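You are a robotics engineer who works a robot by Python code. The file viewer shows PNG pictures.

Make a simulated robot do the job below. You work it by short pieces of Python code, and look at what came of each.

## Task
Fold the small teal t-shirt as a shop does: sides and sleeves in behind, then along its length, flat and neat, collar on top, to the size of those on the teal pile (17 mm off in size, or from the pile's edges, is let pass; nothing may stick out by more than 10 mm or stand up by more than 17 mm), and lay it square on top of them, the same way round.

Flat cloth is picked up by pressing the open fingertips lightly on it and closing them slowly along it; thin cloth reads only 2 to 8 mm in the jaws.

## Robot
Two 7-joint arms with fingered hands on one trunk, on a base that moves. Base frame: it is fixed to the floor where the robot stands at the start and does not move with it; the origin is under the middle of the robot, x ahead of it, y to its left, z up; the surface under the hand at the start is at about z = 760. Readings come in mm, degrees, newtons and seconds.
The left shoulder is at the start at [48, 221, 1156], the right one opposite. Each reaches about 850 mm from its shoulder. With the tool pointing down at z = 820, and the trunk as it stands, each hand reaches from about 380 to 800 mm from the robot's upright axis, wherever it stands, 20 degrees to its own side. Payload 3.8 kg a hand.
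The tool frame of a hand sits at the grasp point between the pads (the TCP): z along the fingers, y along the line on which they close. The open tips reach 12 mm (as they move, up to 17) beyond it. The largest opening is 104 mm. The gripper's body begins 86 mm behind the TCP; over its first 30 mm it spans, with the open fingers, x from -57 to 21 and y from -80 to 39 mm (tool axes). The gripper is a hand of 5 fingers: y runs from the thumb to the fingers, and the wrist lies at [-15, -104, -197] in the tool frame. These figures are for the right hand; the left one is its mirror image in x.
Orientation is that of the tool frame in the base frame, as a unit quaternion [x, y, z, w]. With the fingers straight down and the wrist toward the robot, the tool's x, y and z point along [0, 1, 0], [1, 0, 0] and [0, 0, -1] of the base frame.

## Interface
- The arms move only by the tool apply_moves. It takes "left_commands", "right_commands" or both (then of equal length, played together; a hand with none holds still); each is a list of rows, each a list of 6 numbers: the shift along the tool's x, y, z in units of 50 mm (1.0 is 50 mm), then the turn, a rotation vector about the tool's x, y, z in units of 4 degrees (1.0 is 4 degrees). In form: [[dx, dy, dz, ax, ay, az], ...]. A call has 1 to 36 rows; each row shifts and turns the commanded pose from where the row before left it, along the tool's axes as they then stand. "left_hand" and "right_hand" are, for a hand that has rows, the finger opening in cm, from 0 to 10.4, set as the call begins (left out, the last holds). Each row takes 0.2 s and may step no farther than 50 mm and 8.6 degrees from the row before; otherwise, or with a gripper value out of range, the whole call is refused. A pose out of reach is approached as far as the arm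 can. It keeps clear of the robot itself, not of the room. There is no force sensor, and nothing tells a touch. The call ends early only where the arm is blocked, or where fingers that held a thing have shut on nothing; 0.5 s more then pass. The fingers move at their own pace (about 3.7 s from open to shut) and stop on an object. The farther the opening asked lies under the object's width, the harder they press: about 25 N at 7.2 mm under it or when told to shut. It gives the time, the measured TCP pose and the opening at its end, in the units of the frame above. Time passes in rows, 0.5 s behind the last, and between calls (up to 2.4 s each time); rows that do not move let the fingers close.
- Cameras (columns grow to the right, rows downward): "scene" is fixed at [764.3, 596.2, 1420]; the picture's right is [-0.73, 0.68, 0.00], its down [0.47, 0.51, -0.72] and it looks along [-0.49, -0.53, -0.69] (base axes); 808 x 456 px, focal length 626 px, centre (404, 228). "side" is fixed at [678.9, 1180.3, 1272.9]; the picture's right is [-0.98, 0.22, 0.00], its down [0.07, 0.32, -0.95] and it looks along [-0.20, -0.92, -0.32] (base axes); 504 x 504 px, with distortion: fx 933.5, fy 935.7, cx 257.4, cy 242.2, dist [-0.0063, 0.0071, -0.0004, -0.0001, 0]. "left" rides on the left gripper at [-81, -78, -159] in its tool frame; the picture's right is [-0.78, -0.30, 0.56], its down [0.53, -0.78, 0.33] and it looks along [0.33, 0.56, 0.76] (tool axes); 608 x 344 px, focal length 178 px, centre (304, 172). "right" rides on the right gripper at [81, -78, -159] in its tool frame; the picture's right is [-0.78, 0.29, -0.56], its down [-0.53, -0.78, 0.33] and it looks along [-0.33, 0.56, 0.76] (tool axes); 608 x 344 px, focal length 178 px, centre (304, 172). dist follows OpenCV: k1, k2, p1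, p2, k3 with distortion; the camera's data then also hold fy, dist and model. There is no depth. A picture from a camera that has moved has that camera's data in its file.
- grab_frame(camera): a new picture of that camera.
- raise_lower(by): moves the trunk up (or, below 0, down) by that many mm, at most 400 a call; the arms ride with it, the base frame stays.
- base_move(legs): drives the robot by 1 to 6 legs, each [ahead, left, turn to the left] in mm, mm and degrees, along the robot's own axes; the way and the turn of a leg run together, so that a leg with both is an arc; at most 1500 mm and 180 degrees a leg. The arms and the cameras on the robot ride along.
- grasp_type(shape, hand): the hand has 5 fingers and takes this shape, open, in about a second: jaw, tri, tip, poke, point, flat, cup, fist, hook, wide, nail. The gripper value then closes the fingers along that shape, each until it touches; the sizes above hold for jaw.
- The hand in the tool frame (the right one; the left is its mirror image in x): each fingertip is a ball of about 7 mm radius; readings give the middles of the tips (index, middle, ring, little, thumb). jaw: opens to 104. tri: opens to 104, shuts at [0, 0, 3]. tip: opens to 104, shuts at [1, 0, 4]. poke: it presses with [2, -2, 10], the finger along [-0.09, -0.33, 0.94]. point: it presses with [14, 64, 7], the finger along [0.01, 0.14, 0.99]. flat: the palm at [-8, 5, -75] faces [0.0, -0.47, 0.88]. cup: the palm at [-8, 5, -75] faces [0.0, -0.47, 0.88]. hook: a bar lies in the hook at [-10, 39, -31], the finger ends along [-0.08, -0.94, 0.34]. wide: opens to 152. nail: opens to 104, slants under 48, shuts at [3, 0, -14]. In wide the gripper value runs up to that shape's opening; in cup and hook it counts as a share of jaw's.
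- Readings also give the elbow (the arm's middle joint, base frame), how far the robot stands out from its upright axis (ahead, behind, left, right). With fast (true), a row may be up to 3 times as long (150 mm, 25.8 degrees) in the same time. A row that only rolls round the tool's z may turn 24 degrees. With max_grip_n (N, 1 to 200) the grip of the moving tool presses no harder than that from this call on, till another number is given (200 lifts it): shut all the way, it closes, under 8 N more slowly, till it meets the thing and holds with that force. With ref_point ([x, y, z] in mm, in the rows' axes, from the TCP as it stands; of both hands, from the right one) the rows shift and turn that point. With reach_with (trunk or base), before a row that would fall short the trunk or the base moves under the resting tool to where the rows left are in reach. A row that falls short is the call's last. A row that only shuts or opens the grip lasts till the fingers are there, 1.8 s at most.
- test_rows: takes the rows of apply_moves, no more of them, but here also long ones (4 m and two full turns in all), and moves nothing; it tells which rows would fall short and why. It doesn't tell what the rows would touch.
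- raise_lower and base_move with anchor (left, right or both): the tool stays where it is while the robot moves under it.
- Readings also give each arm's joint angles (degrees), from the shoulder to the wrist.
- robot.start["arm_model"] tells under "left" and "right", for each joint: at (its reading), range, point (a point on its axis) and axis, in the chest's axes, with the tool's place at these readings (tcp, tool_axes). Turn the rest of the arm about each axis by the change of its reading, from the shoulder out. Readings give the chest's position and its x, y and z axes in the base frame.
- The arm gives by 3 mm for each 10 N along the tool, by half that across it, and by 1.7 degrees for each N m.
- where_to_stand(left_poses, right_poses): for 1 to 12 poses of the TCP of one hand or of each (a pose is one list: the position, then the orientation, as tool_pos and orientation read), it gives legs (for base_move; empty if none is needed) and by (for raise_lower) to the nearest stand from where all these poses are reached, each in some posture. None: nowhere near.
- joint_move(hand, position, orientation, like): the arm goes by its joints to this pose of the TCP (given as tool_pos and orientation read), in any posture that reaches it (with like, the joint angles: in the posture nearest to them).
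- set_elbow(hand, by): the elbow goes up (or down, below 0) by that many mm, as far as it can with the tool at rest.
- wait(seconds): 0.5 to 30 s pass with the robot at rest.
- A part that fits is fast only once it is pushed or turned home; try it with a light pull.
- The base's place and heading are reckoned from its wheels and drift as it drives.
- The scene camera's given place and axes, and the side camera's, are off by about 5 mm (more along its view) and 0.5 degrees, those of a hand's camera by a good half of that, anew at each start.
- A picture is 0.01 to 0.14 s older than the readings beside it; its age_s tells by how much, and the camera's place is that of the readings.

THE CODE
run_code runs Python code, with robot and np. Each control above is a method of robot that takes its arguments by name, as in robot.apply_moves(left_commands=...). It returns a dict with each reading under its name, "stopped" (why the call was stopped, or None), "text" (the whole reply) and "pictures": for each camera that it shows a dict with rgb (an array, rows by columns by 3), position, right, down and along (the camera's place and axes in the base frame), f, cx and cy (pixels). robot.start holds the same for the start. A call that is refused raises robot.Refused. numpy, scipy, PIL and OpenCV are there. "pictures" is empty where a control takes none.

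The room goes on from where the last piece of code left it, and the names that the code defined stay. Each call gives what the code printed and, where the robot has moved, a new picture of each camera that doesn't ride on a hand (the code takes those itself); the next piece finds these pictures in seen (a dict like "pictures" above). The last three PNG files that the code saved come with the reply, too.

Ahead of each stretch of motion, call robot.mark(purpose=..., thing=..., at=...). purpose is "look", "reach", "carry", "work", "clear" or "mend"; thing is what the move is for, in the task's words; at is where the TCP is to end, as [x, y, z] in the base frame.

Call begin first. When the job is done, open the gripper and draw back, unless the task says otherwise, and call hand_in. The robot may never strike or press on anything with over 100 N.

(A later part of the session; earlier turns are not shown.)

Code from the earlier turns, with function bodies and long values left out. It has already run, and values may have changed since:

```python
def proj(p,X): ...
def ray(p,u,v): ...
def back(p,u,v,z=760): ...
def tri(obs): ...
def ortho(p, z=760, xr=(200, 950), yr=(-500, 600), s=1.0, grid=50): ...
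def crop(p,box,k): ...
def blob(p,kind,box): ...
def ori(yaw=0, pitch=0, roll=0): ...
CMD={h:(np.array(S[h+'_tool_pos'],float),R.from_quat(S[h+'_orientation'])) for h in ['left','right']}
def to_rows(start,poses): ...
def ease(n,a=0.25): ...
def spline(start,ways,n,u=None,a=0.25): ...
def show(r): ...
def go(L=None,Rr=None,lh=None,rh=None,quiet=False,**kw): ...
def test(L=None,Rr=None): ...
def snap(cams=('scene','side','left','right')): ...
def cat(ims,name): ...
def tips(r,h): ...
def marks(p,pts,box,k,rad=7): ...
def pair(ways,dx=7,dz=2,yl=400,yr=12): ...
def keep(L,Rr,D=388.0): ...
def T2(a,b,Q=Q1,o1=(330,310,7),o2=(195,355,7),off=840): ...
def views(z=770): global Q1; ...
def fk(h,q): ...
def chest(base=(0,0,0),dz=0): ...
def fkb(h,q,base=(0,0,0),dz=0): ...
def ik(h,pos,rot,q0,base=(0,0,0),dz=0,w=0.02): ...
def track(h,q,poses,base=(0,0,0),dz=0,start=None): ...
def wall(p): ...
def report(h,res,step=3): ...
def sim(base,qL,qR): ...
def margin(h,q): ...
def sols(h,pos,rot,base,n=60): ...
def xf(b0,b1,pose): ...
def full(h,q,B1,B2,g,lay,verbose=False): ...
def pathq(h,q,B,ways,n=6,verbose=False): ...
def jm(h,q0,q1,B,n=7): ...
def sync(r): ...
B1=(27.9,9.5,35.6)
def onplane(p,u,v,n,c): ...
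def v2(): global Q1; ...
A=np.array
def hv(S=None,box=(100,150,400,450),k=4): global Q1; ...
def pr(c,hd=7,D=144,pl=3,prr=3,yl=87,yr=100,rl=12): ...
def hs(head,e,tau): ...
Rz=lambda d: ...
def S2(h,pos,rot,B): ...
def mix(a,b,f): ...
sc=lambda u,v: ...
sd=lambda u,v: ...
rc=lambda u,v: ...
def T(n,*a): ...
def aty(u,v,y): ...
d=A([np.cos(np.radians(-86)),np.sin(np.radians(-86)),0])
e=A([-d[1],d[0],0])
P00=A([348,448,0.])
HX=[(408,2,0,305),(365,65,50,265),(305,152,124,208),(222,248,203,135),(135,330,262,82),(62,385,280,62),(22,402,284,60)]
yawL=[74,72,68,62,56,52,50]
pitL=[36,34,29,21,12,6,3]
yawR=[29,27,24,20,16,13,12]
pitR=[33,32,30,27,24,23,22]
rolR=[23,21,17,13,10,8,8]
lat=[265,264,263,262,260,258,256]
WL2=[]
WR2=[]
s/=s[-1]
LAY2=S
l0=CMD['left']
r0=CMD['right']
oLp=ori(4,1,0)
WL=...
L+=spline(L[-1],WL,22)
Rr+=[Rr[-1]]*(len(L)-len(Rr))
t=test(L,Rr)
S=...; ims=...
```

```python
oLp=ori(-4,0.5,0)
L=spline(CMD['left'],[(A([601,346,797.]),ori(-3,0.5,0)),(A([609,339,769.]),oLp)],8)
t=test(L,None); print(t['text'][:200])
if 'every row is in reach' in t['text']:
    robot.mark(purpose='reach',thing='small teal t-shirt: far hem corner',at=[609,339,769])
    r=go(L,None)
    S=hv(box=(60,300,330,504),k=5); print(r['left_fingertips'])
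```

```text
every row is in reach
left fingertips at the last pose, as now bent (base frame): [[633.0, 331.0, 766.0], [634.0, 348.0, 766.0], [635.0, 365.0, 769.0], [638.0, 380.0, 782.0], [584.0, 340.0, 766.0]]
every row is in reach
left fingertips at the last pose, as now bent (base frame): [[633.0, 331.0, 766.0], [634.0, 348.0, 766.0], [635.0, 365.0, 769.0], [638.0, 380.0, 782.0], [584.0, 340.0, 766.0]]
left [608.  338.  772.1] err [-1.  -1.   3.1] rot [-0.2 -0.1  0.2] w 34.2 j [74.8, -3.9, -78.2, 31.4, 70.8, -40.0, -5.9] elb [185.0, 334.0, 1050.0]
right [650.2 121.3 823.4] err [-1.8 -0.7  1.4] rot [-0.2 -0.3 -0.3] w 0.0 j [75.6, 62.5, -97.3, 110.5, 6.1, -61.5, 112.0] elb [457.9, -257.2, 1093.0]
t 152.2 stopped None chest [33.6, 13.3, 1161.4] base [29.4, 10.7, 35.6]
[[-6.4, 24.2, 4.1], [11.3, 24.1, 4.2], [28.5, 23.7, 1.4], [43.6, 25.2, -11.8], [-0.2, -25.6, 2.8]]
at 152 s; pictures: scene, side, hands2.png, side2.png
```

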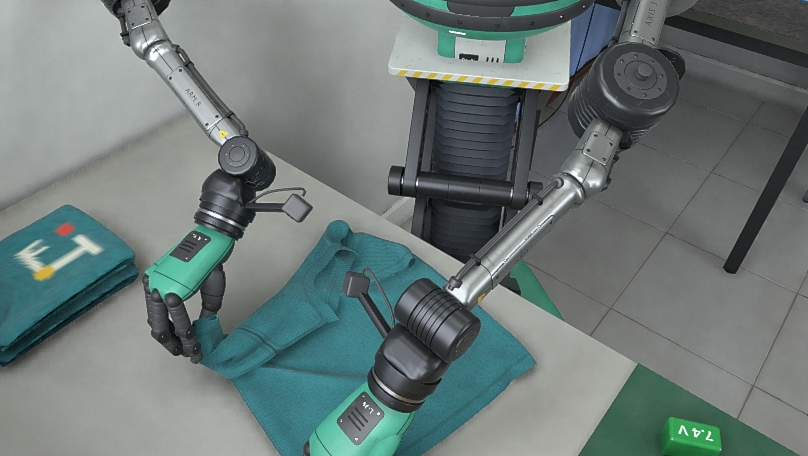

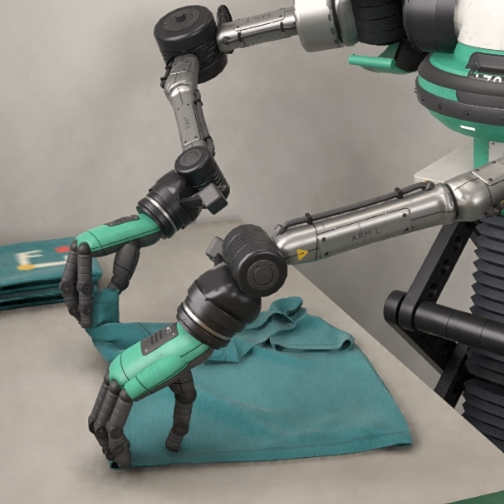

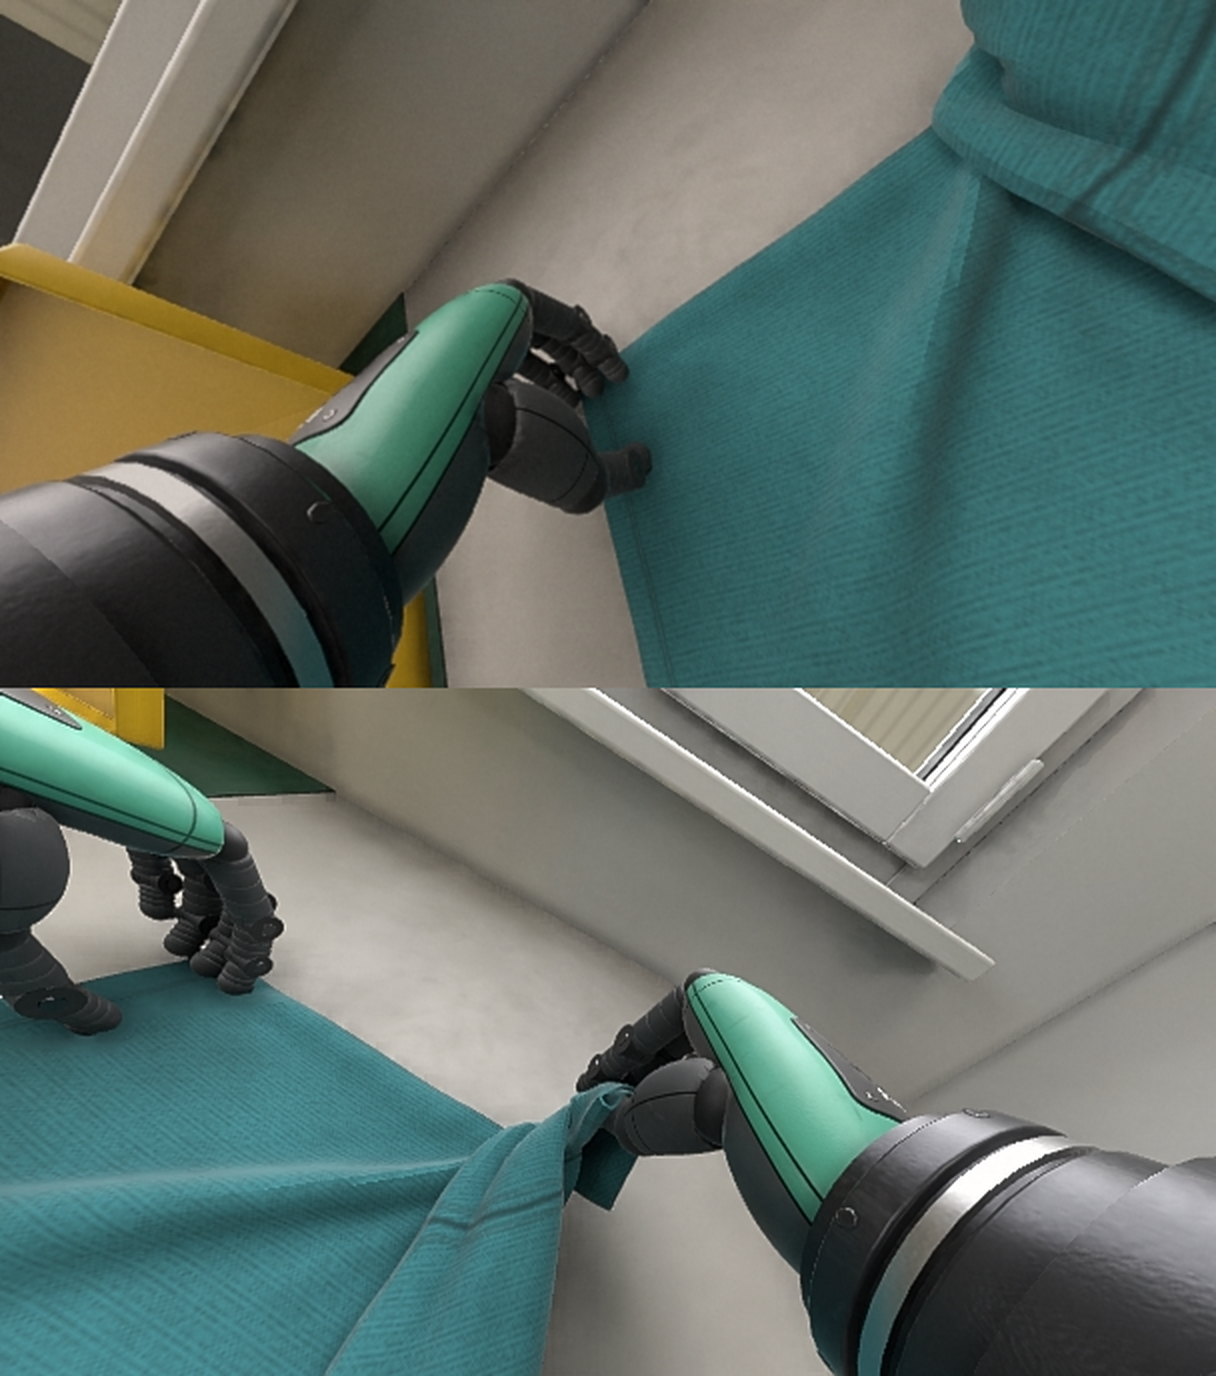

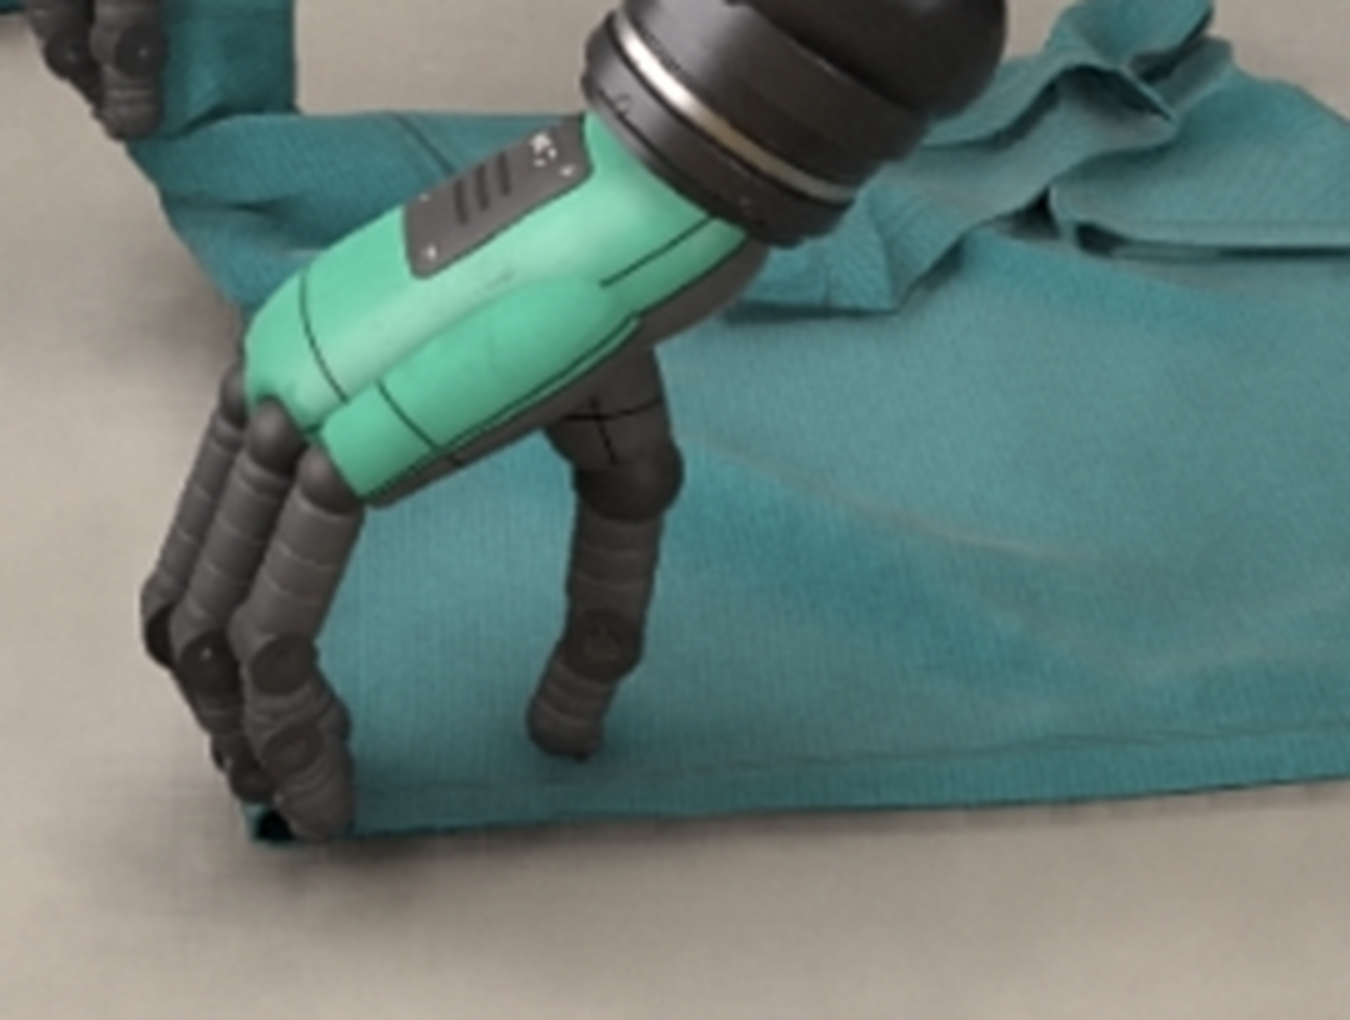

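```python
l0=CMD['left']; r0=CMD['right']
L=[l0]*9; Rr=[r0]*9
L+=spline(l0,[(A([592,347,880.]),ori(-2,5,0))],7); Rr+=spline(r0,[(A([634,112,890.]),ori(12,18,4))],7)
t=test(L,Rr); print(t['text'][:60])
if 'every row is in reach' in t['text']:
    robot.mark(purpose='work',thing='small teal t-shirt: lift it by its far side',at=[592,347,880])
    r=go(L,Rr,lh=0)
    S=hv(box=(0,150,504,504),k=3); print(r['left_fingertips'],r['right_fingertips'])
```

```text
every row is in reach
left fingertips at the last pose, as now bent (base frame): [[616.0, 340.0, 879.0], [617.0, 357.0, 879.0], [617.0, 374.0, 882.0], [618.0, 389.0, 895.0], [567.0, 348.0, 875.0]]
right fingertips at the last pose, as now bent (base frame): [[638.0, 121.0, 888.0], [641.0, 102.0, 887.0], [638.0, 85.0, 888.0], [640.0, 70.0, 900.0], [631.0, 111.0, 887.0]]
every row is in reach
left fingertips at the last pose, as n
left [591.9 346.2 880.5] err [-0.1 -0.8  0.5] rot [ 0.2 -0.1 -0.1] w 0.0 j [82.2, 13.3, -80.3, 62.9, 63.9, -47.5, 15.0] elb [145.0, 412.1, 1084.1]
right [632.2 112.  891.1] err [-1.8  0.   1.1] rot [ 0.  -0.2 -0.3] w 0.0 j [82.9, 65.5, -93.5, 119.6, 19.3, -72.6, 96.9] elb [458.2, -267.0, 1117.0]
t 157.6 stopped None chest [34.8, 13.7, 1161.3] base [29.4, 10.7, 35.6]
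[[-6.1, 5.3, 5.0], [11.4, 4.4, 3.9], [28.1, -0.3, -0.2], [43.1, 2.3, -11.9], [0.6, -8.5, 3.7]] [[6.3, 5.3, 4.9], [-12.0, 3.4, 3.6], [-27.9, -1.1, -0.1], [-42.0, 2.3, -11.4], [-0.7, -4.7, 3.0]]
at 158 s; pictures: scene, side, hands2.png, side2.png
```

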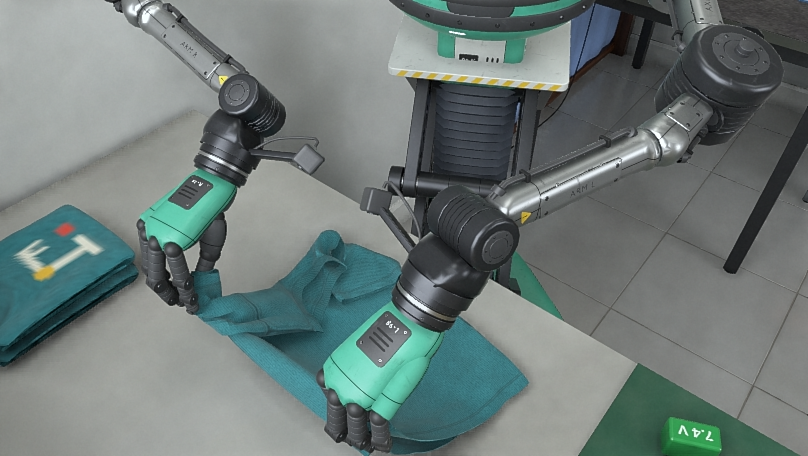

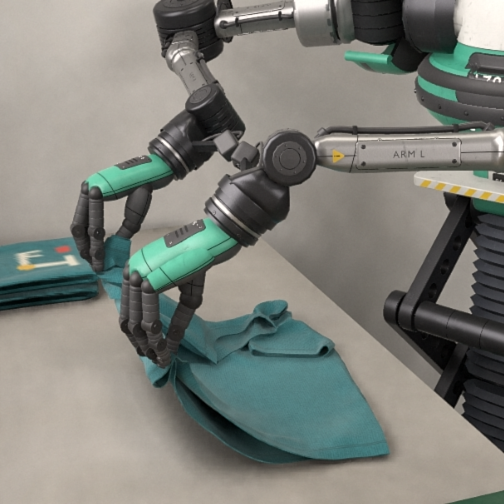

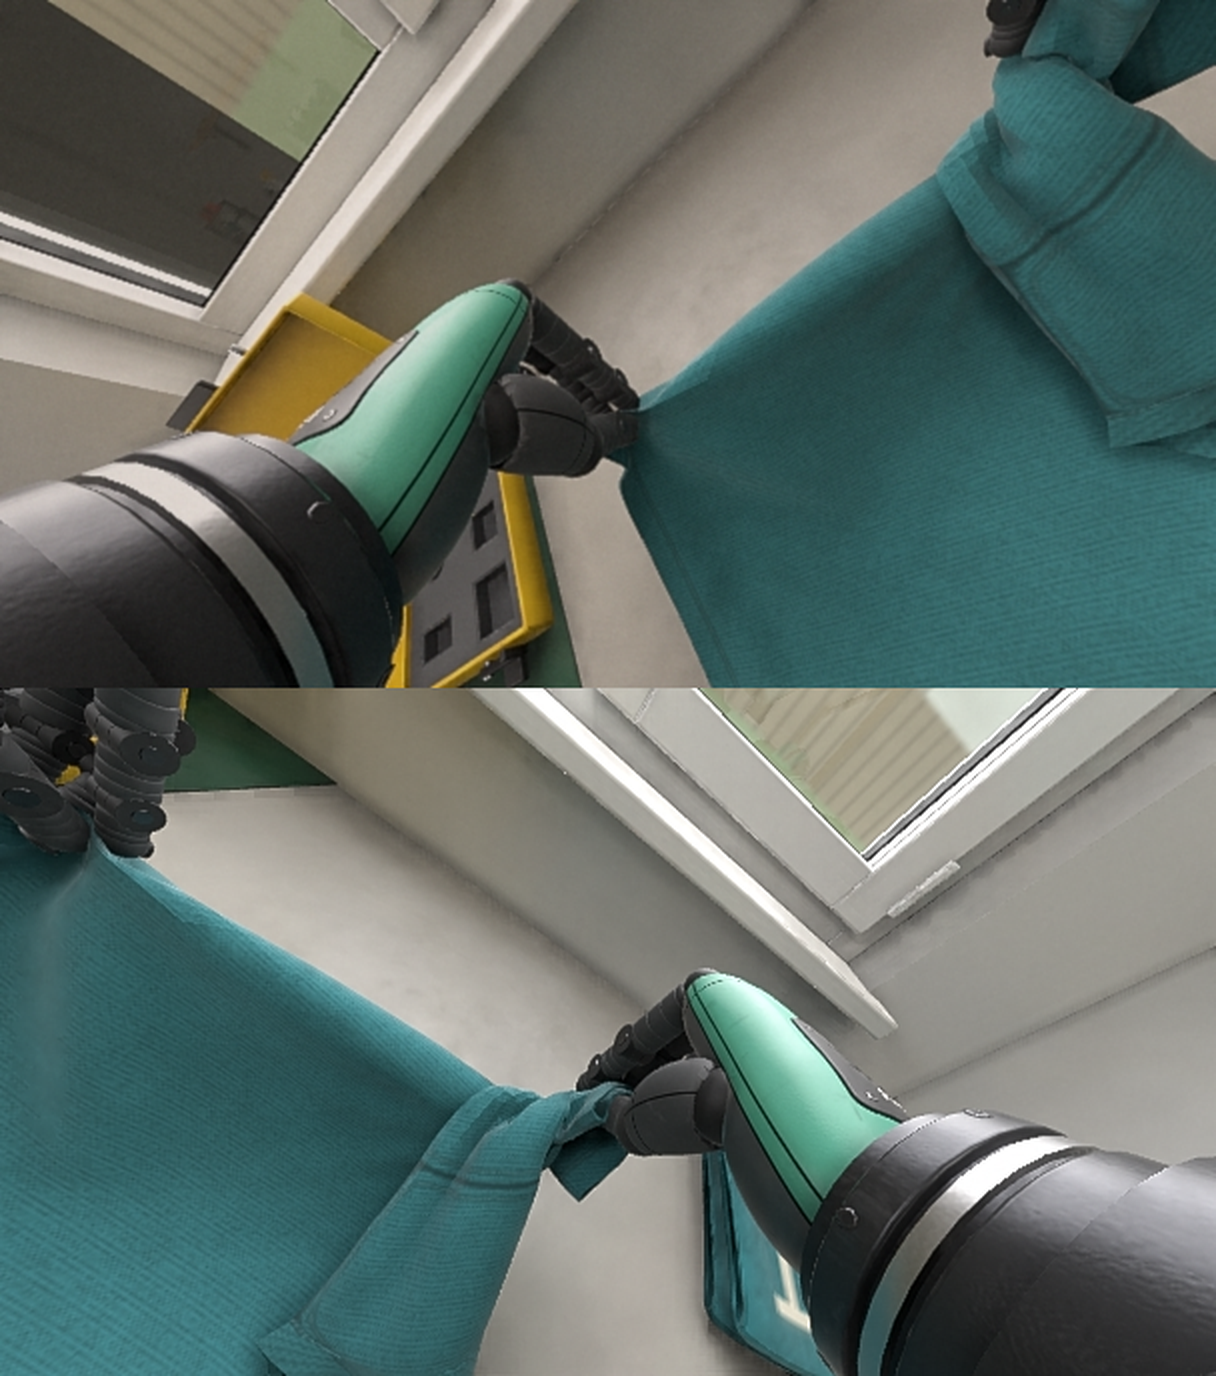

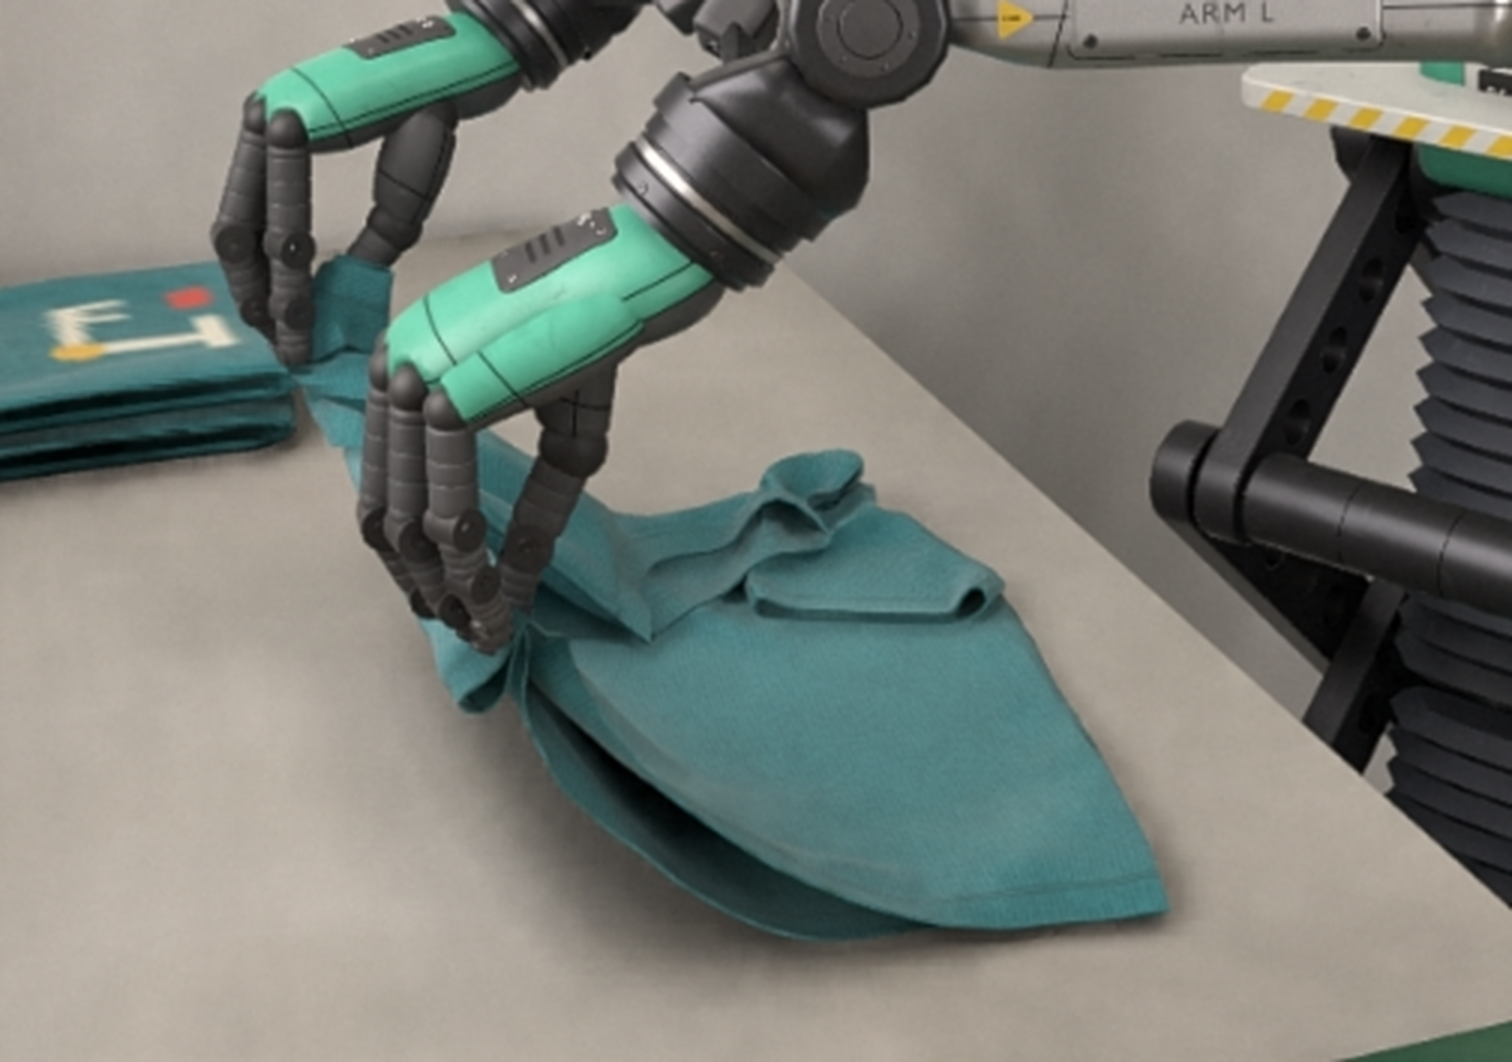

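```python
l0=CMD['left']; r0=CMD['right']
WL=[(A([505,362,1050.]),ori(6,14,0)),(A([400,370,1200.]),ori(18,24,0)),(A([305,364,1305.]),ori(30,30,0))]
WR=[(A([575,122,1030.]),ori(18,20,-4)),(A([510,148,1160.]),ori(27,25,-11)),(A([448,162,1250.]),ori(36,30,-16))]
u=[0,.36,.7,1]
L=spline(l0,WL,22,u=u); Rr=spline(r0,WR,22,u=u)
print([round(np.linalg.norm(a[0]-b[0])) for a,b in zip(L,Rr)])
t=test(L,Rr); print(t['text'][:400])
qL=A(r['left_joint angles']); qR=A(r['right_joint angles'])
print(pathq('right',qR,B1,[r0]+WR,n=6,verbose=True))
print(pathq('left',qL,B1,[l0]+WL,n=6,verbose=True))
```

```text
[239, 241, 242, 244, 246, 248, 249, 250, 251, 252, 252, 251, 251, 251, 251, 252, 252, 252, 253, 253, 253, 254]
every row is in reach
left fingertips at the last pose, as now bent (base frame): [[314.0, 362.0, 1303.0], [304.0, 376.0, 1304.0], [291.0, 388.0, 1305.0], [279.0, 399.0, 1316.0], [300.0, 362.0, 1298.0]]
right fingertips at the last pose, as now bent (base frame): [[449.0, 172.0, 1247.0], [458.0, 156.0, 1253.0], [462.0, 141.0, 1258.0], [465.0, 130.0, 1273.0], [447.0, 160.0, 1246.0]]
every row is in reach
left fingertips at the last pose, as now bent (base frame): [[314.0, 362.0, 1303.0], [304.0, 376.0, 1304.0], [291.0, 388.0, 1305.0], [279.0, 399.0, 1316.0], [300.0, 362.0, 1298.0]]
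right fingertips at the last pose, as now bent (base frame): [[449.0, 172.0, 1247.0], [458.0, 156.0, 1253.0], [462.0, 141.0, 1258.0], [465.0, 130.0, 1273.0], [447.0, 160.0, 1246.0]]
   [ 97  65 -85 132  36 -90  81] e0.0 elb [ 465 -259 1158] wr [ 419   67 1180]
   [ 112   54  -75  134   50 -102   69] e0.0 elb [ 475 -214 1211] wr [ 346   77 1295]
   [ 122   46  -67  132   60 -106   61] e0.0 elb [ 468 -185 1258] wr [ 284   66 1368]
(9, 0.0, 129, 1120)
   [ 91  35 -73 100  58 -62  38] e0.0 elb [  60  483 1136] wr [ 355  361 1216]
   [102  49 -62 120  60 -79  53] e0.0 elb [  -8  504 1188] wr [ 228  330 1338]
   [117  51 -53 125  67 -98  60] e0.0 elb [ -35  497 1240] wr [ 134  282 1424]
(16, 0.0, 858, 1088)
at 158 s; pictures: scene, side
```

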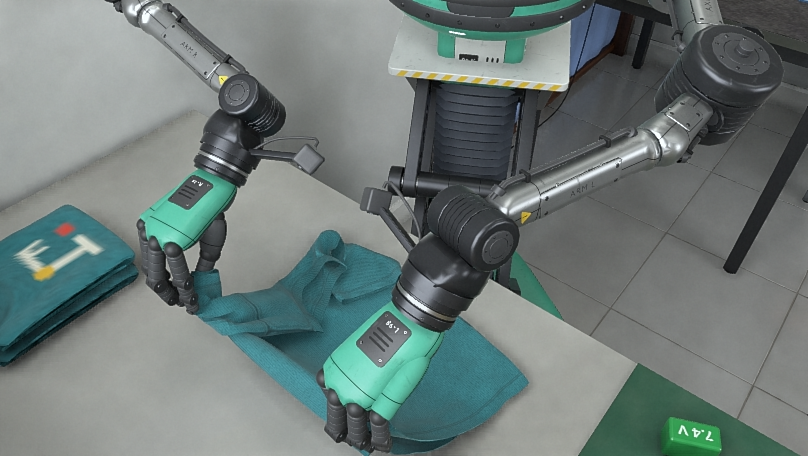

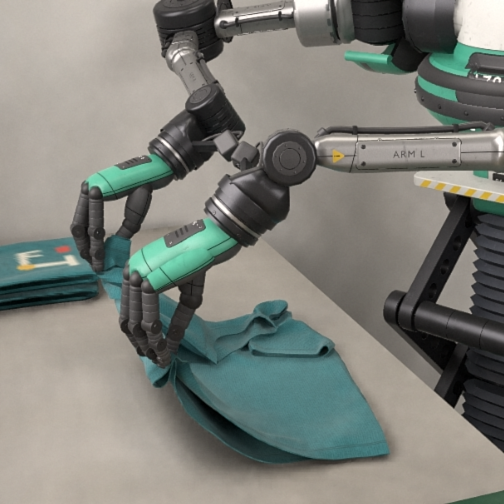

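```python
robot.mark(purpose='carry',thing='small teal t-shirt: hang it by its side so that collar and sleeve fall open',at=[448,162,1250])
r=go(L,Rr)
S=hv(box=(0,0,504,504),k=2); print(r['left_fingertips'],r['right_fingertips'])
```

```text
left [ 304.6  364.1 1305.2] err [-0.4  0.1  0.2] rot [-0.2  0.2  0. ] w 0.0 j [118.5, 51.7, -54.8, 125.3, 68.5, -97.6, 60.8] elb [-39.0, 496.2, 1243.2]
right [ 446.1  163.3 1251. ] err [-1.9  1.3  1. ] rot [ 0.1 -0.   0.1] w 0.0 j [123.5, 46.2, -68.5, 131.2, 60.5, -105.4, 62.0] elb [465.0, -186.0, 1262.1]
t 162.9 stopped None chest [34.9, 14.2, 1160.4] base [29.4, 10.7, 35.6]
[[-6.2, 3.9, 4.7], [11.4, 4.4, 3.9], [28.1, -0.3, -0.2], [43.1, 2.3, -11.9], [1.2, -7.5, 3.5]] [[8.0, 4.7, 5.5], [-12.0, 3.4, 3.6], [-27.9, -1.1, -0.1], [-42.0, 2.3, -11.4], [0.2, -3.0, 2.0]]
at 164 s; pictures: scene, side, hands2.png, side2.png
```

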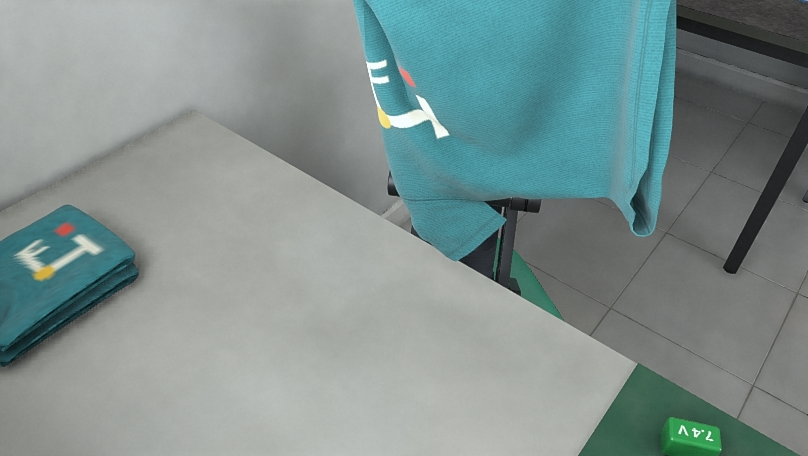

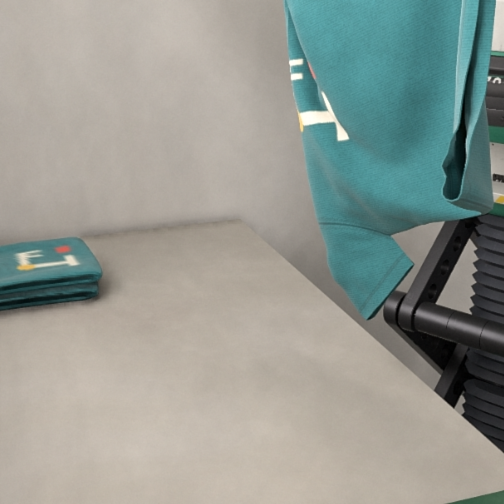

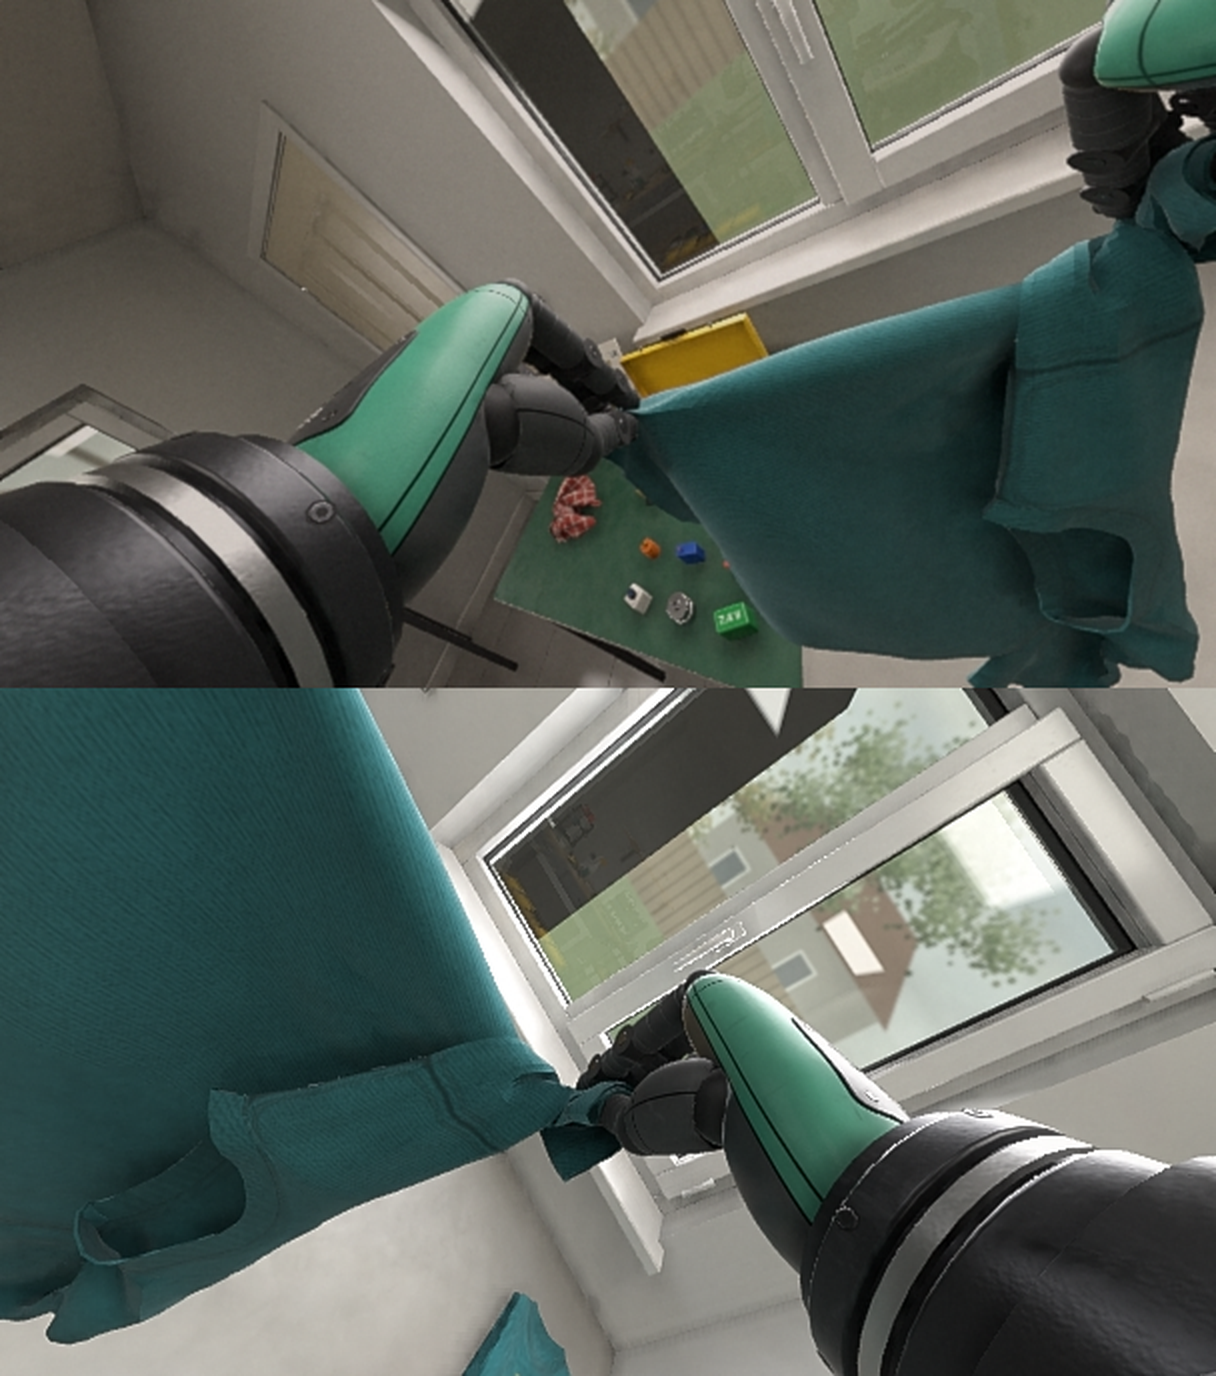

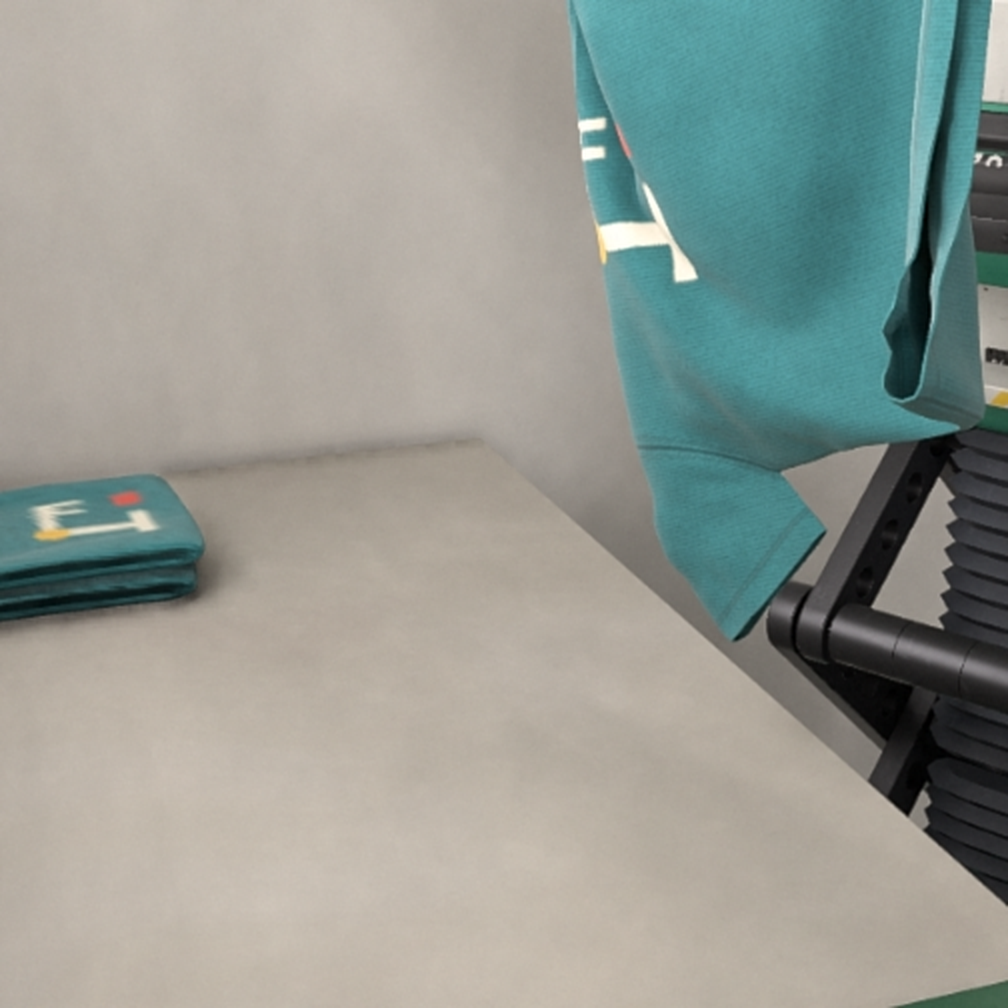

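```python
S=snap(); HG5=S
crop(S['left'],(440,60,608,344),5).save('/tmp/a.png'); crop(S['right'],(0,130,340,344),4).save('/tmp/b.png')
a=crop(S['scene'],(330,0,700,280),3); a.save('/tmp/c.png')
```

```text
at 164 s; pictures: a.png, b.png, c.png
```

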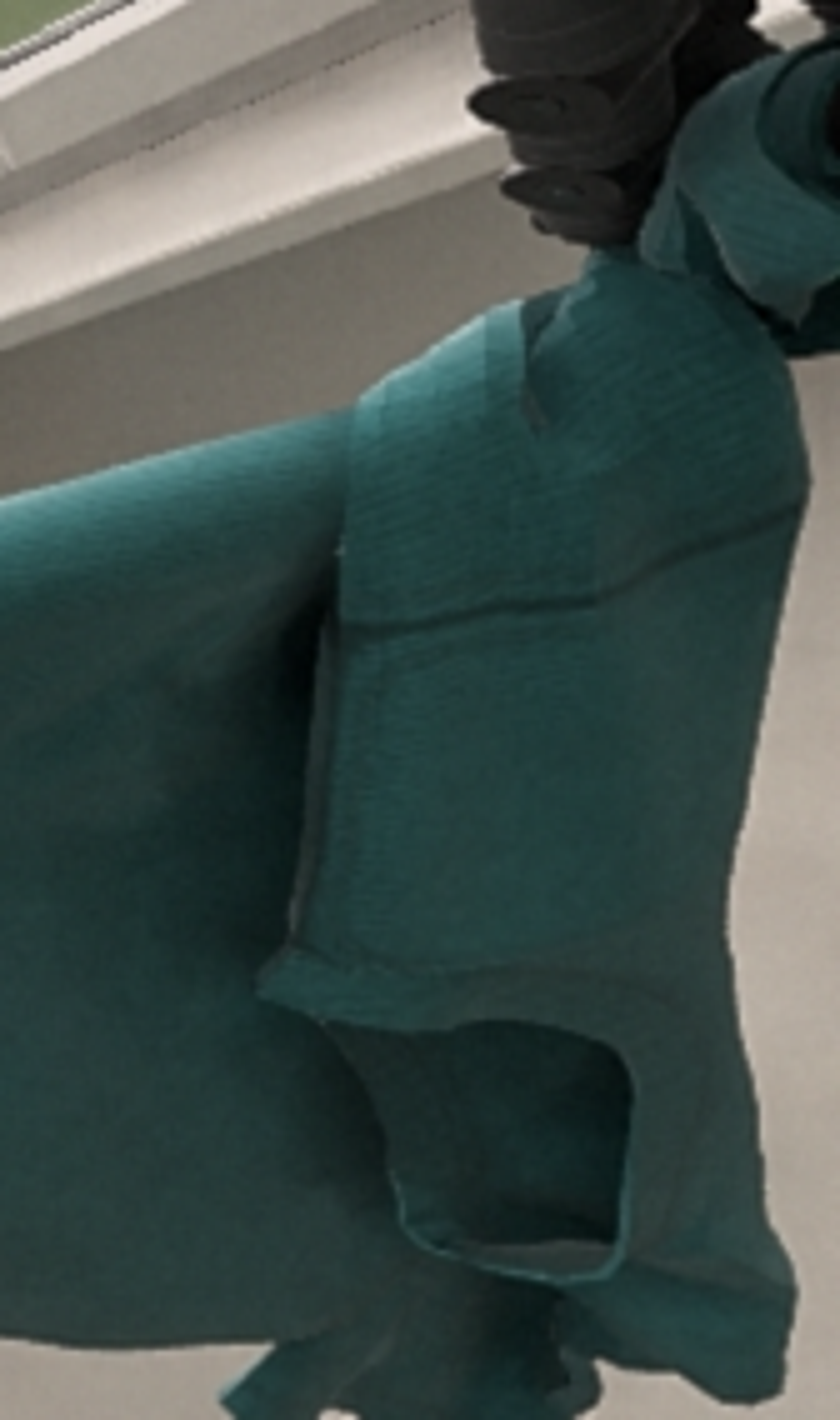

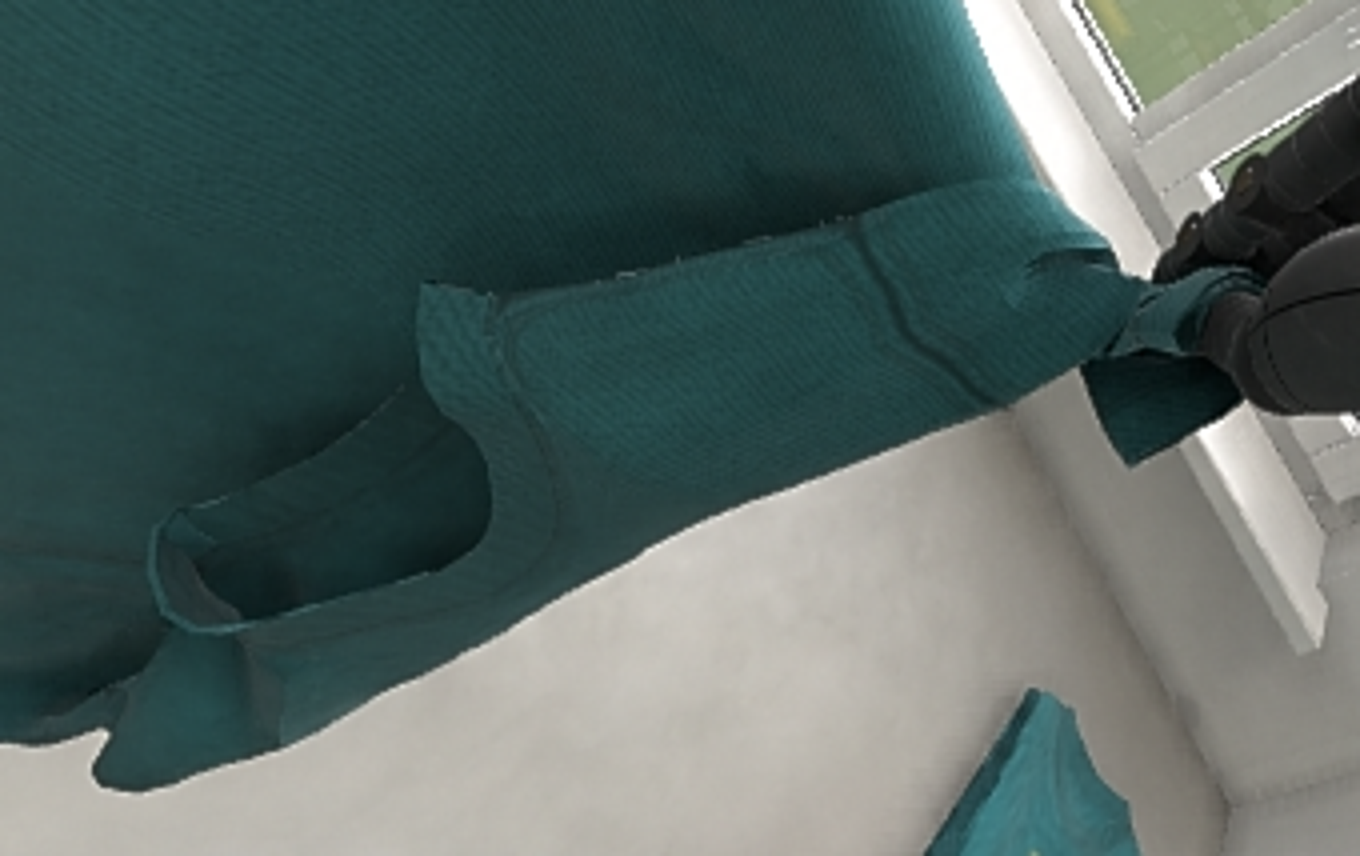

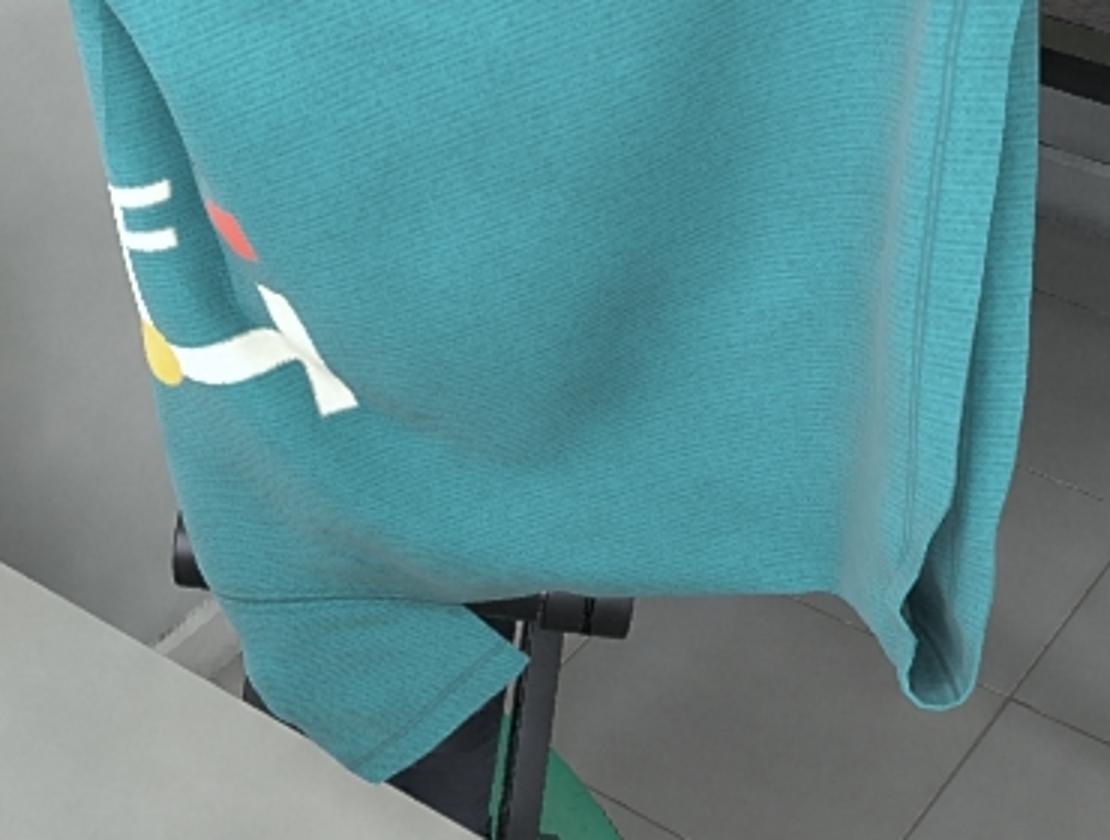

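```python
for nm,uv in dict(leg=(730,272),leg2=(637,67),leg3=(806,205),base_front=(562,318),bin=(580,75)).items():
    print(nm,back(S['scene'],*uv,0).round(0))
print(r['text'][-420:])
im=ortho(LAY2['scene'],z=0,xr=(-1500,300),yr=(-700,900),s=0.55,grid=200); im.save('/tmp/o.png')
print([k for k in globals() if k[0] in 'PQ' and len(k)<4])
```

```text
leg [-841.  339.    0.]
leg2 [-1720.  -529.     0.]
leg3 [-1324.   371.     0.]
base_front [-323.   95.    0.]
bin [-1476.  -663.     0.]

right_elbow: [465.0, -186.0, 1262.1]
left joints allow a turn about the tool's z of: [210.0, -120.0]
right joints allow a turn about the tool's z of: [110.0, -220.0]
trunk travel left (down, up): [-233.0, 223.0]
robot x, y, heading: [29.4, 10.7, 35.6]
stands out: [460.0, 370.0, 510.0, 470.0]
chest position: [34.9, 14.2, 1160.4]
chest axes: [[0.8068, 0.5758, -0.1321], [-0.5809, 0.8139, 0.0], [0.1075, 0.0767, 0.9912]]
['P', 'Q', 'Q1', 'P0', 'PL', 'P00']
at 164 s; pictures: o.png
```

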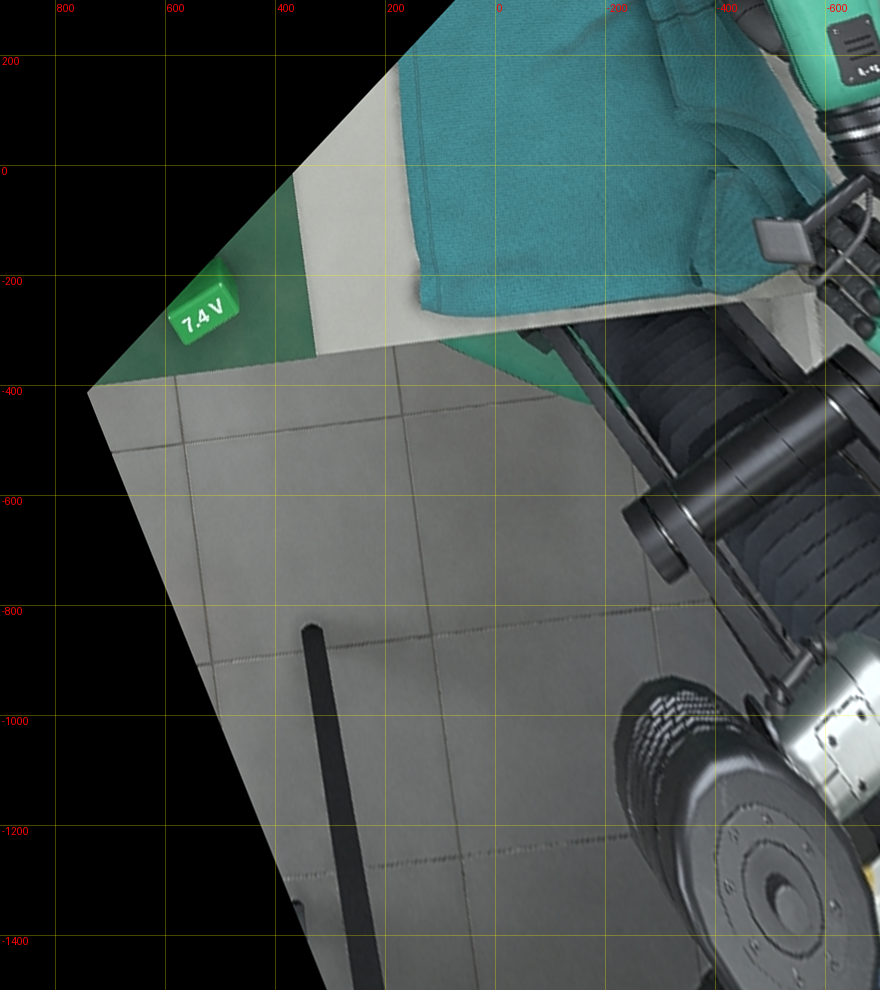

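```python
robot.mark(purpose='carry',thing='small teal t-shirt: take it to the near edge of the table',at=[335,135,1250])
r=robot.base_move(legs=[[-45,240,-28.6]]); sync(r); show(r)
print(CMD['left'][0].round(),CMD['right'][0].round()); print(r['text'][-420:])
S=hv(box=(0,0,504,504),k=2); print(r['left_fingertips'],r['right_fingertips'])
```

```text
left [ 311.1  400.5 1305.5] err [0. 0. 0.] rot [0. 0. 0.] w 0.0 j [118.5, 51.7, -54.8, 125.3, 68.4, -97.6, 60.8] elb [71.0, 677.8, 1243.0]
right [ 341.5  156.3 1251.3] err [0. 0. 0.] rot [0. 0. 0.] w 0.0 j [123.4, 46.3, -68.5, 131.2, 60.5, -105.3, 61.8] elb [194.0, -161.9, 1262.1]
t 166.3 stopped None chest [-92.0, 219.3, 1160.6] base [-100.9, 217.5, 7.4]
[ 311.  400. 1306.] [ 342.  156. 1251.]
.9, -1.1, -0.1], [-42.0, 2.3, -11.4], [0.2, -3.0, 2.0]]
right_joint angles: [123.4, 46.3, -68.5, 131.2, 60.5, -105.3, 61.8]
right_elbow: [194.0, -161.9, 1262.1]
trunk travel left (down, up): [-233.0, 224.0]
robot x, y, heading: [-100.9, 217.5, 7.4]
stands out: [460.0, 380.0, 510.0, 470.0]
chest position: [-92.0, 219.3, 1160.6]
chest axes: [[0.9831, 0.127, -0.1315], [-0.1282, 0.9917, -0.001], [0.1303, 0.0178, 0.9913]]
[[-6.5, 5.5, 5.1], [11.4, 4.4, 3.9], [28.1, -0.3, -0.2], [43.1, 2.3, -11.9], [1.2, -7.5, 3.5]] [[8.0, 4.7, 5.5], [-10.5, 5.3, 5.5], [-27.9, -1.1, -0.1], [-42.0, 2.3, -11.4], [0.2, -3.0, 2.0]]
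at 168 s; pictures: scene, side, hands2.png, side2.png
```

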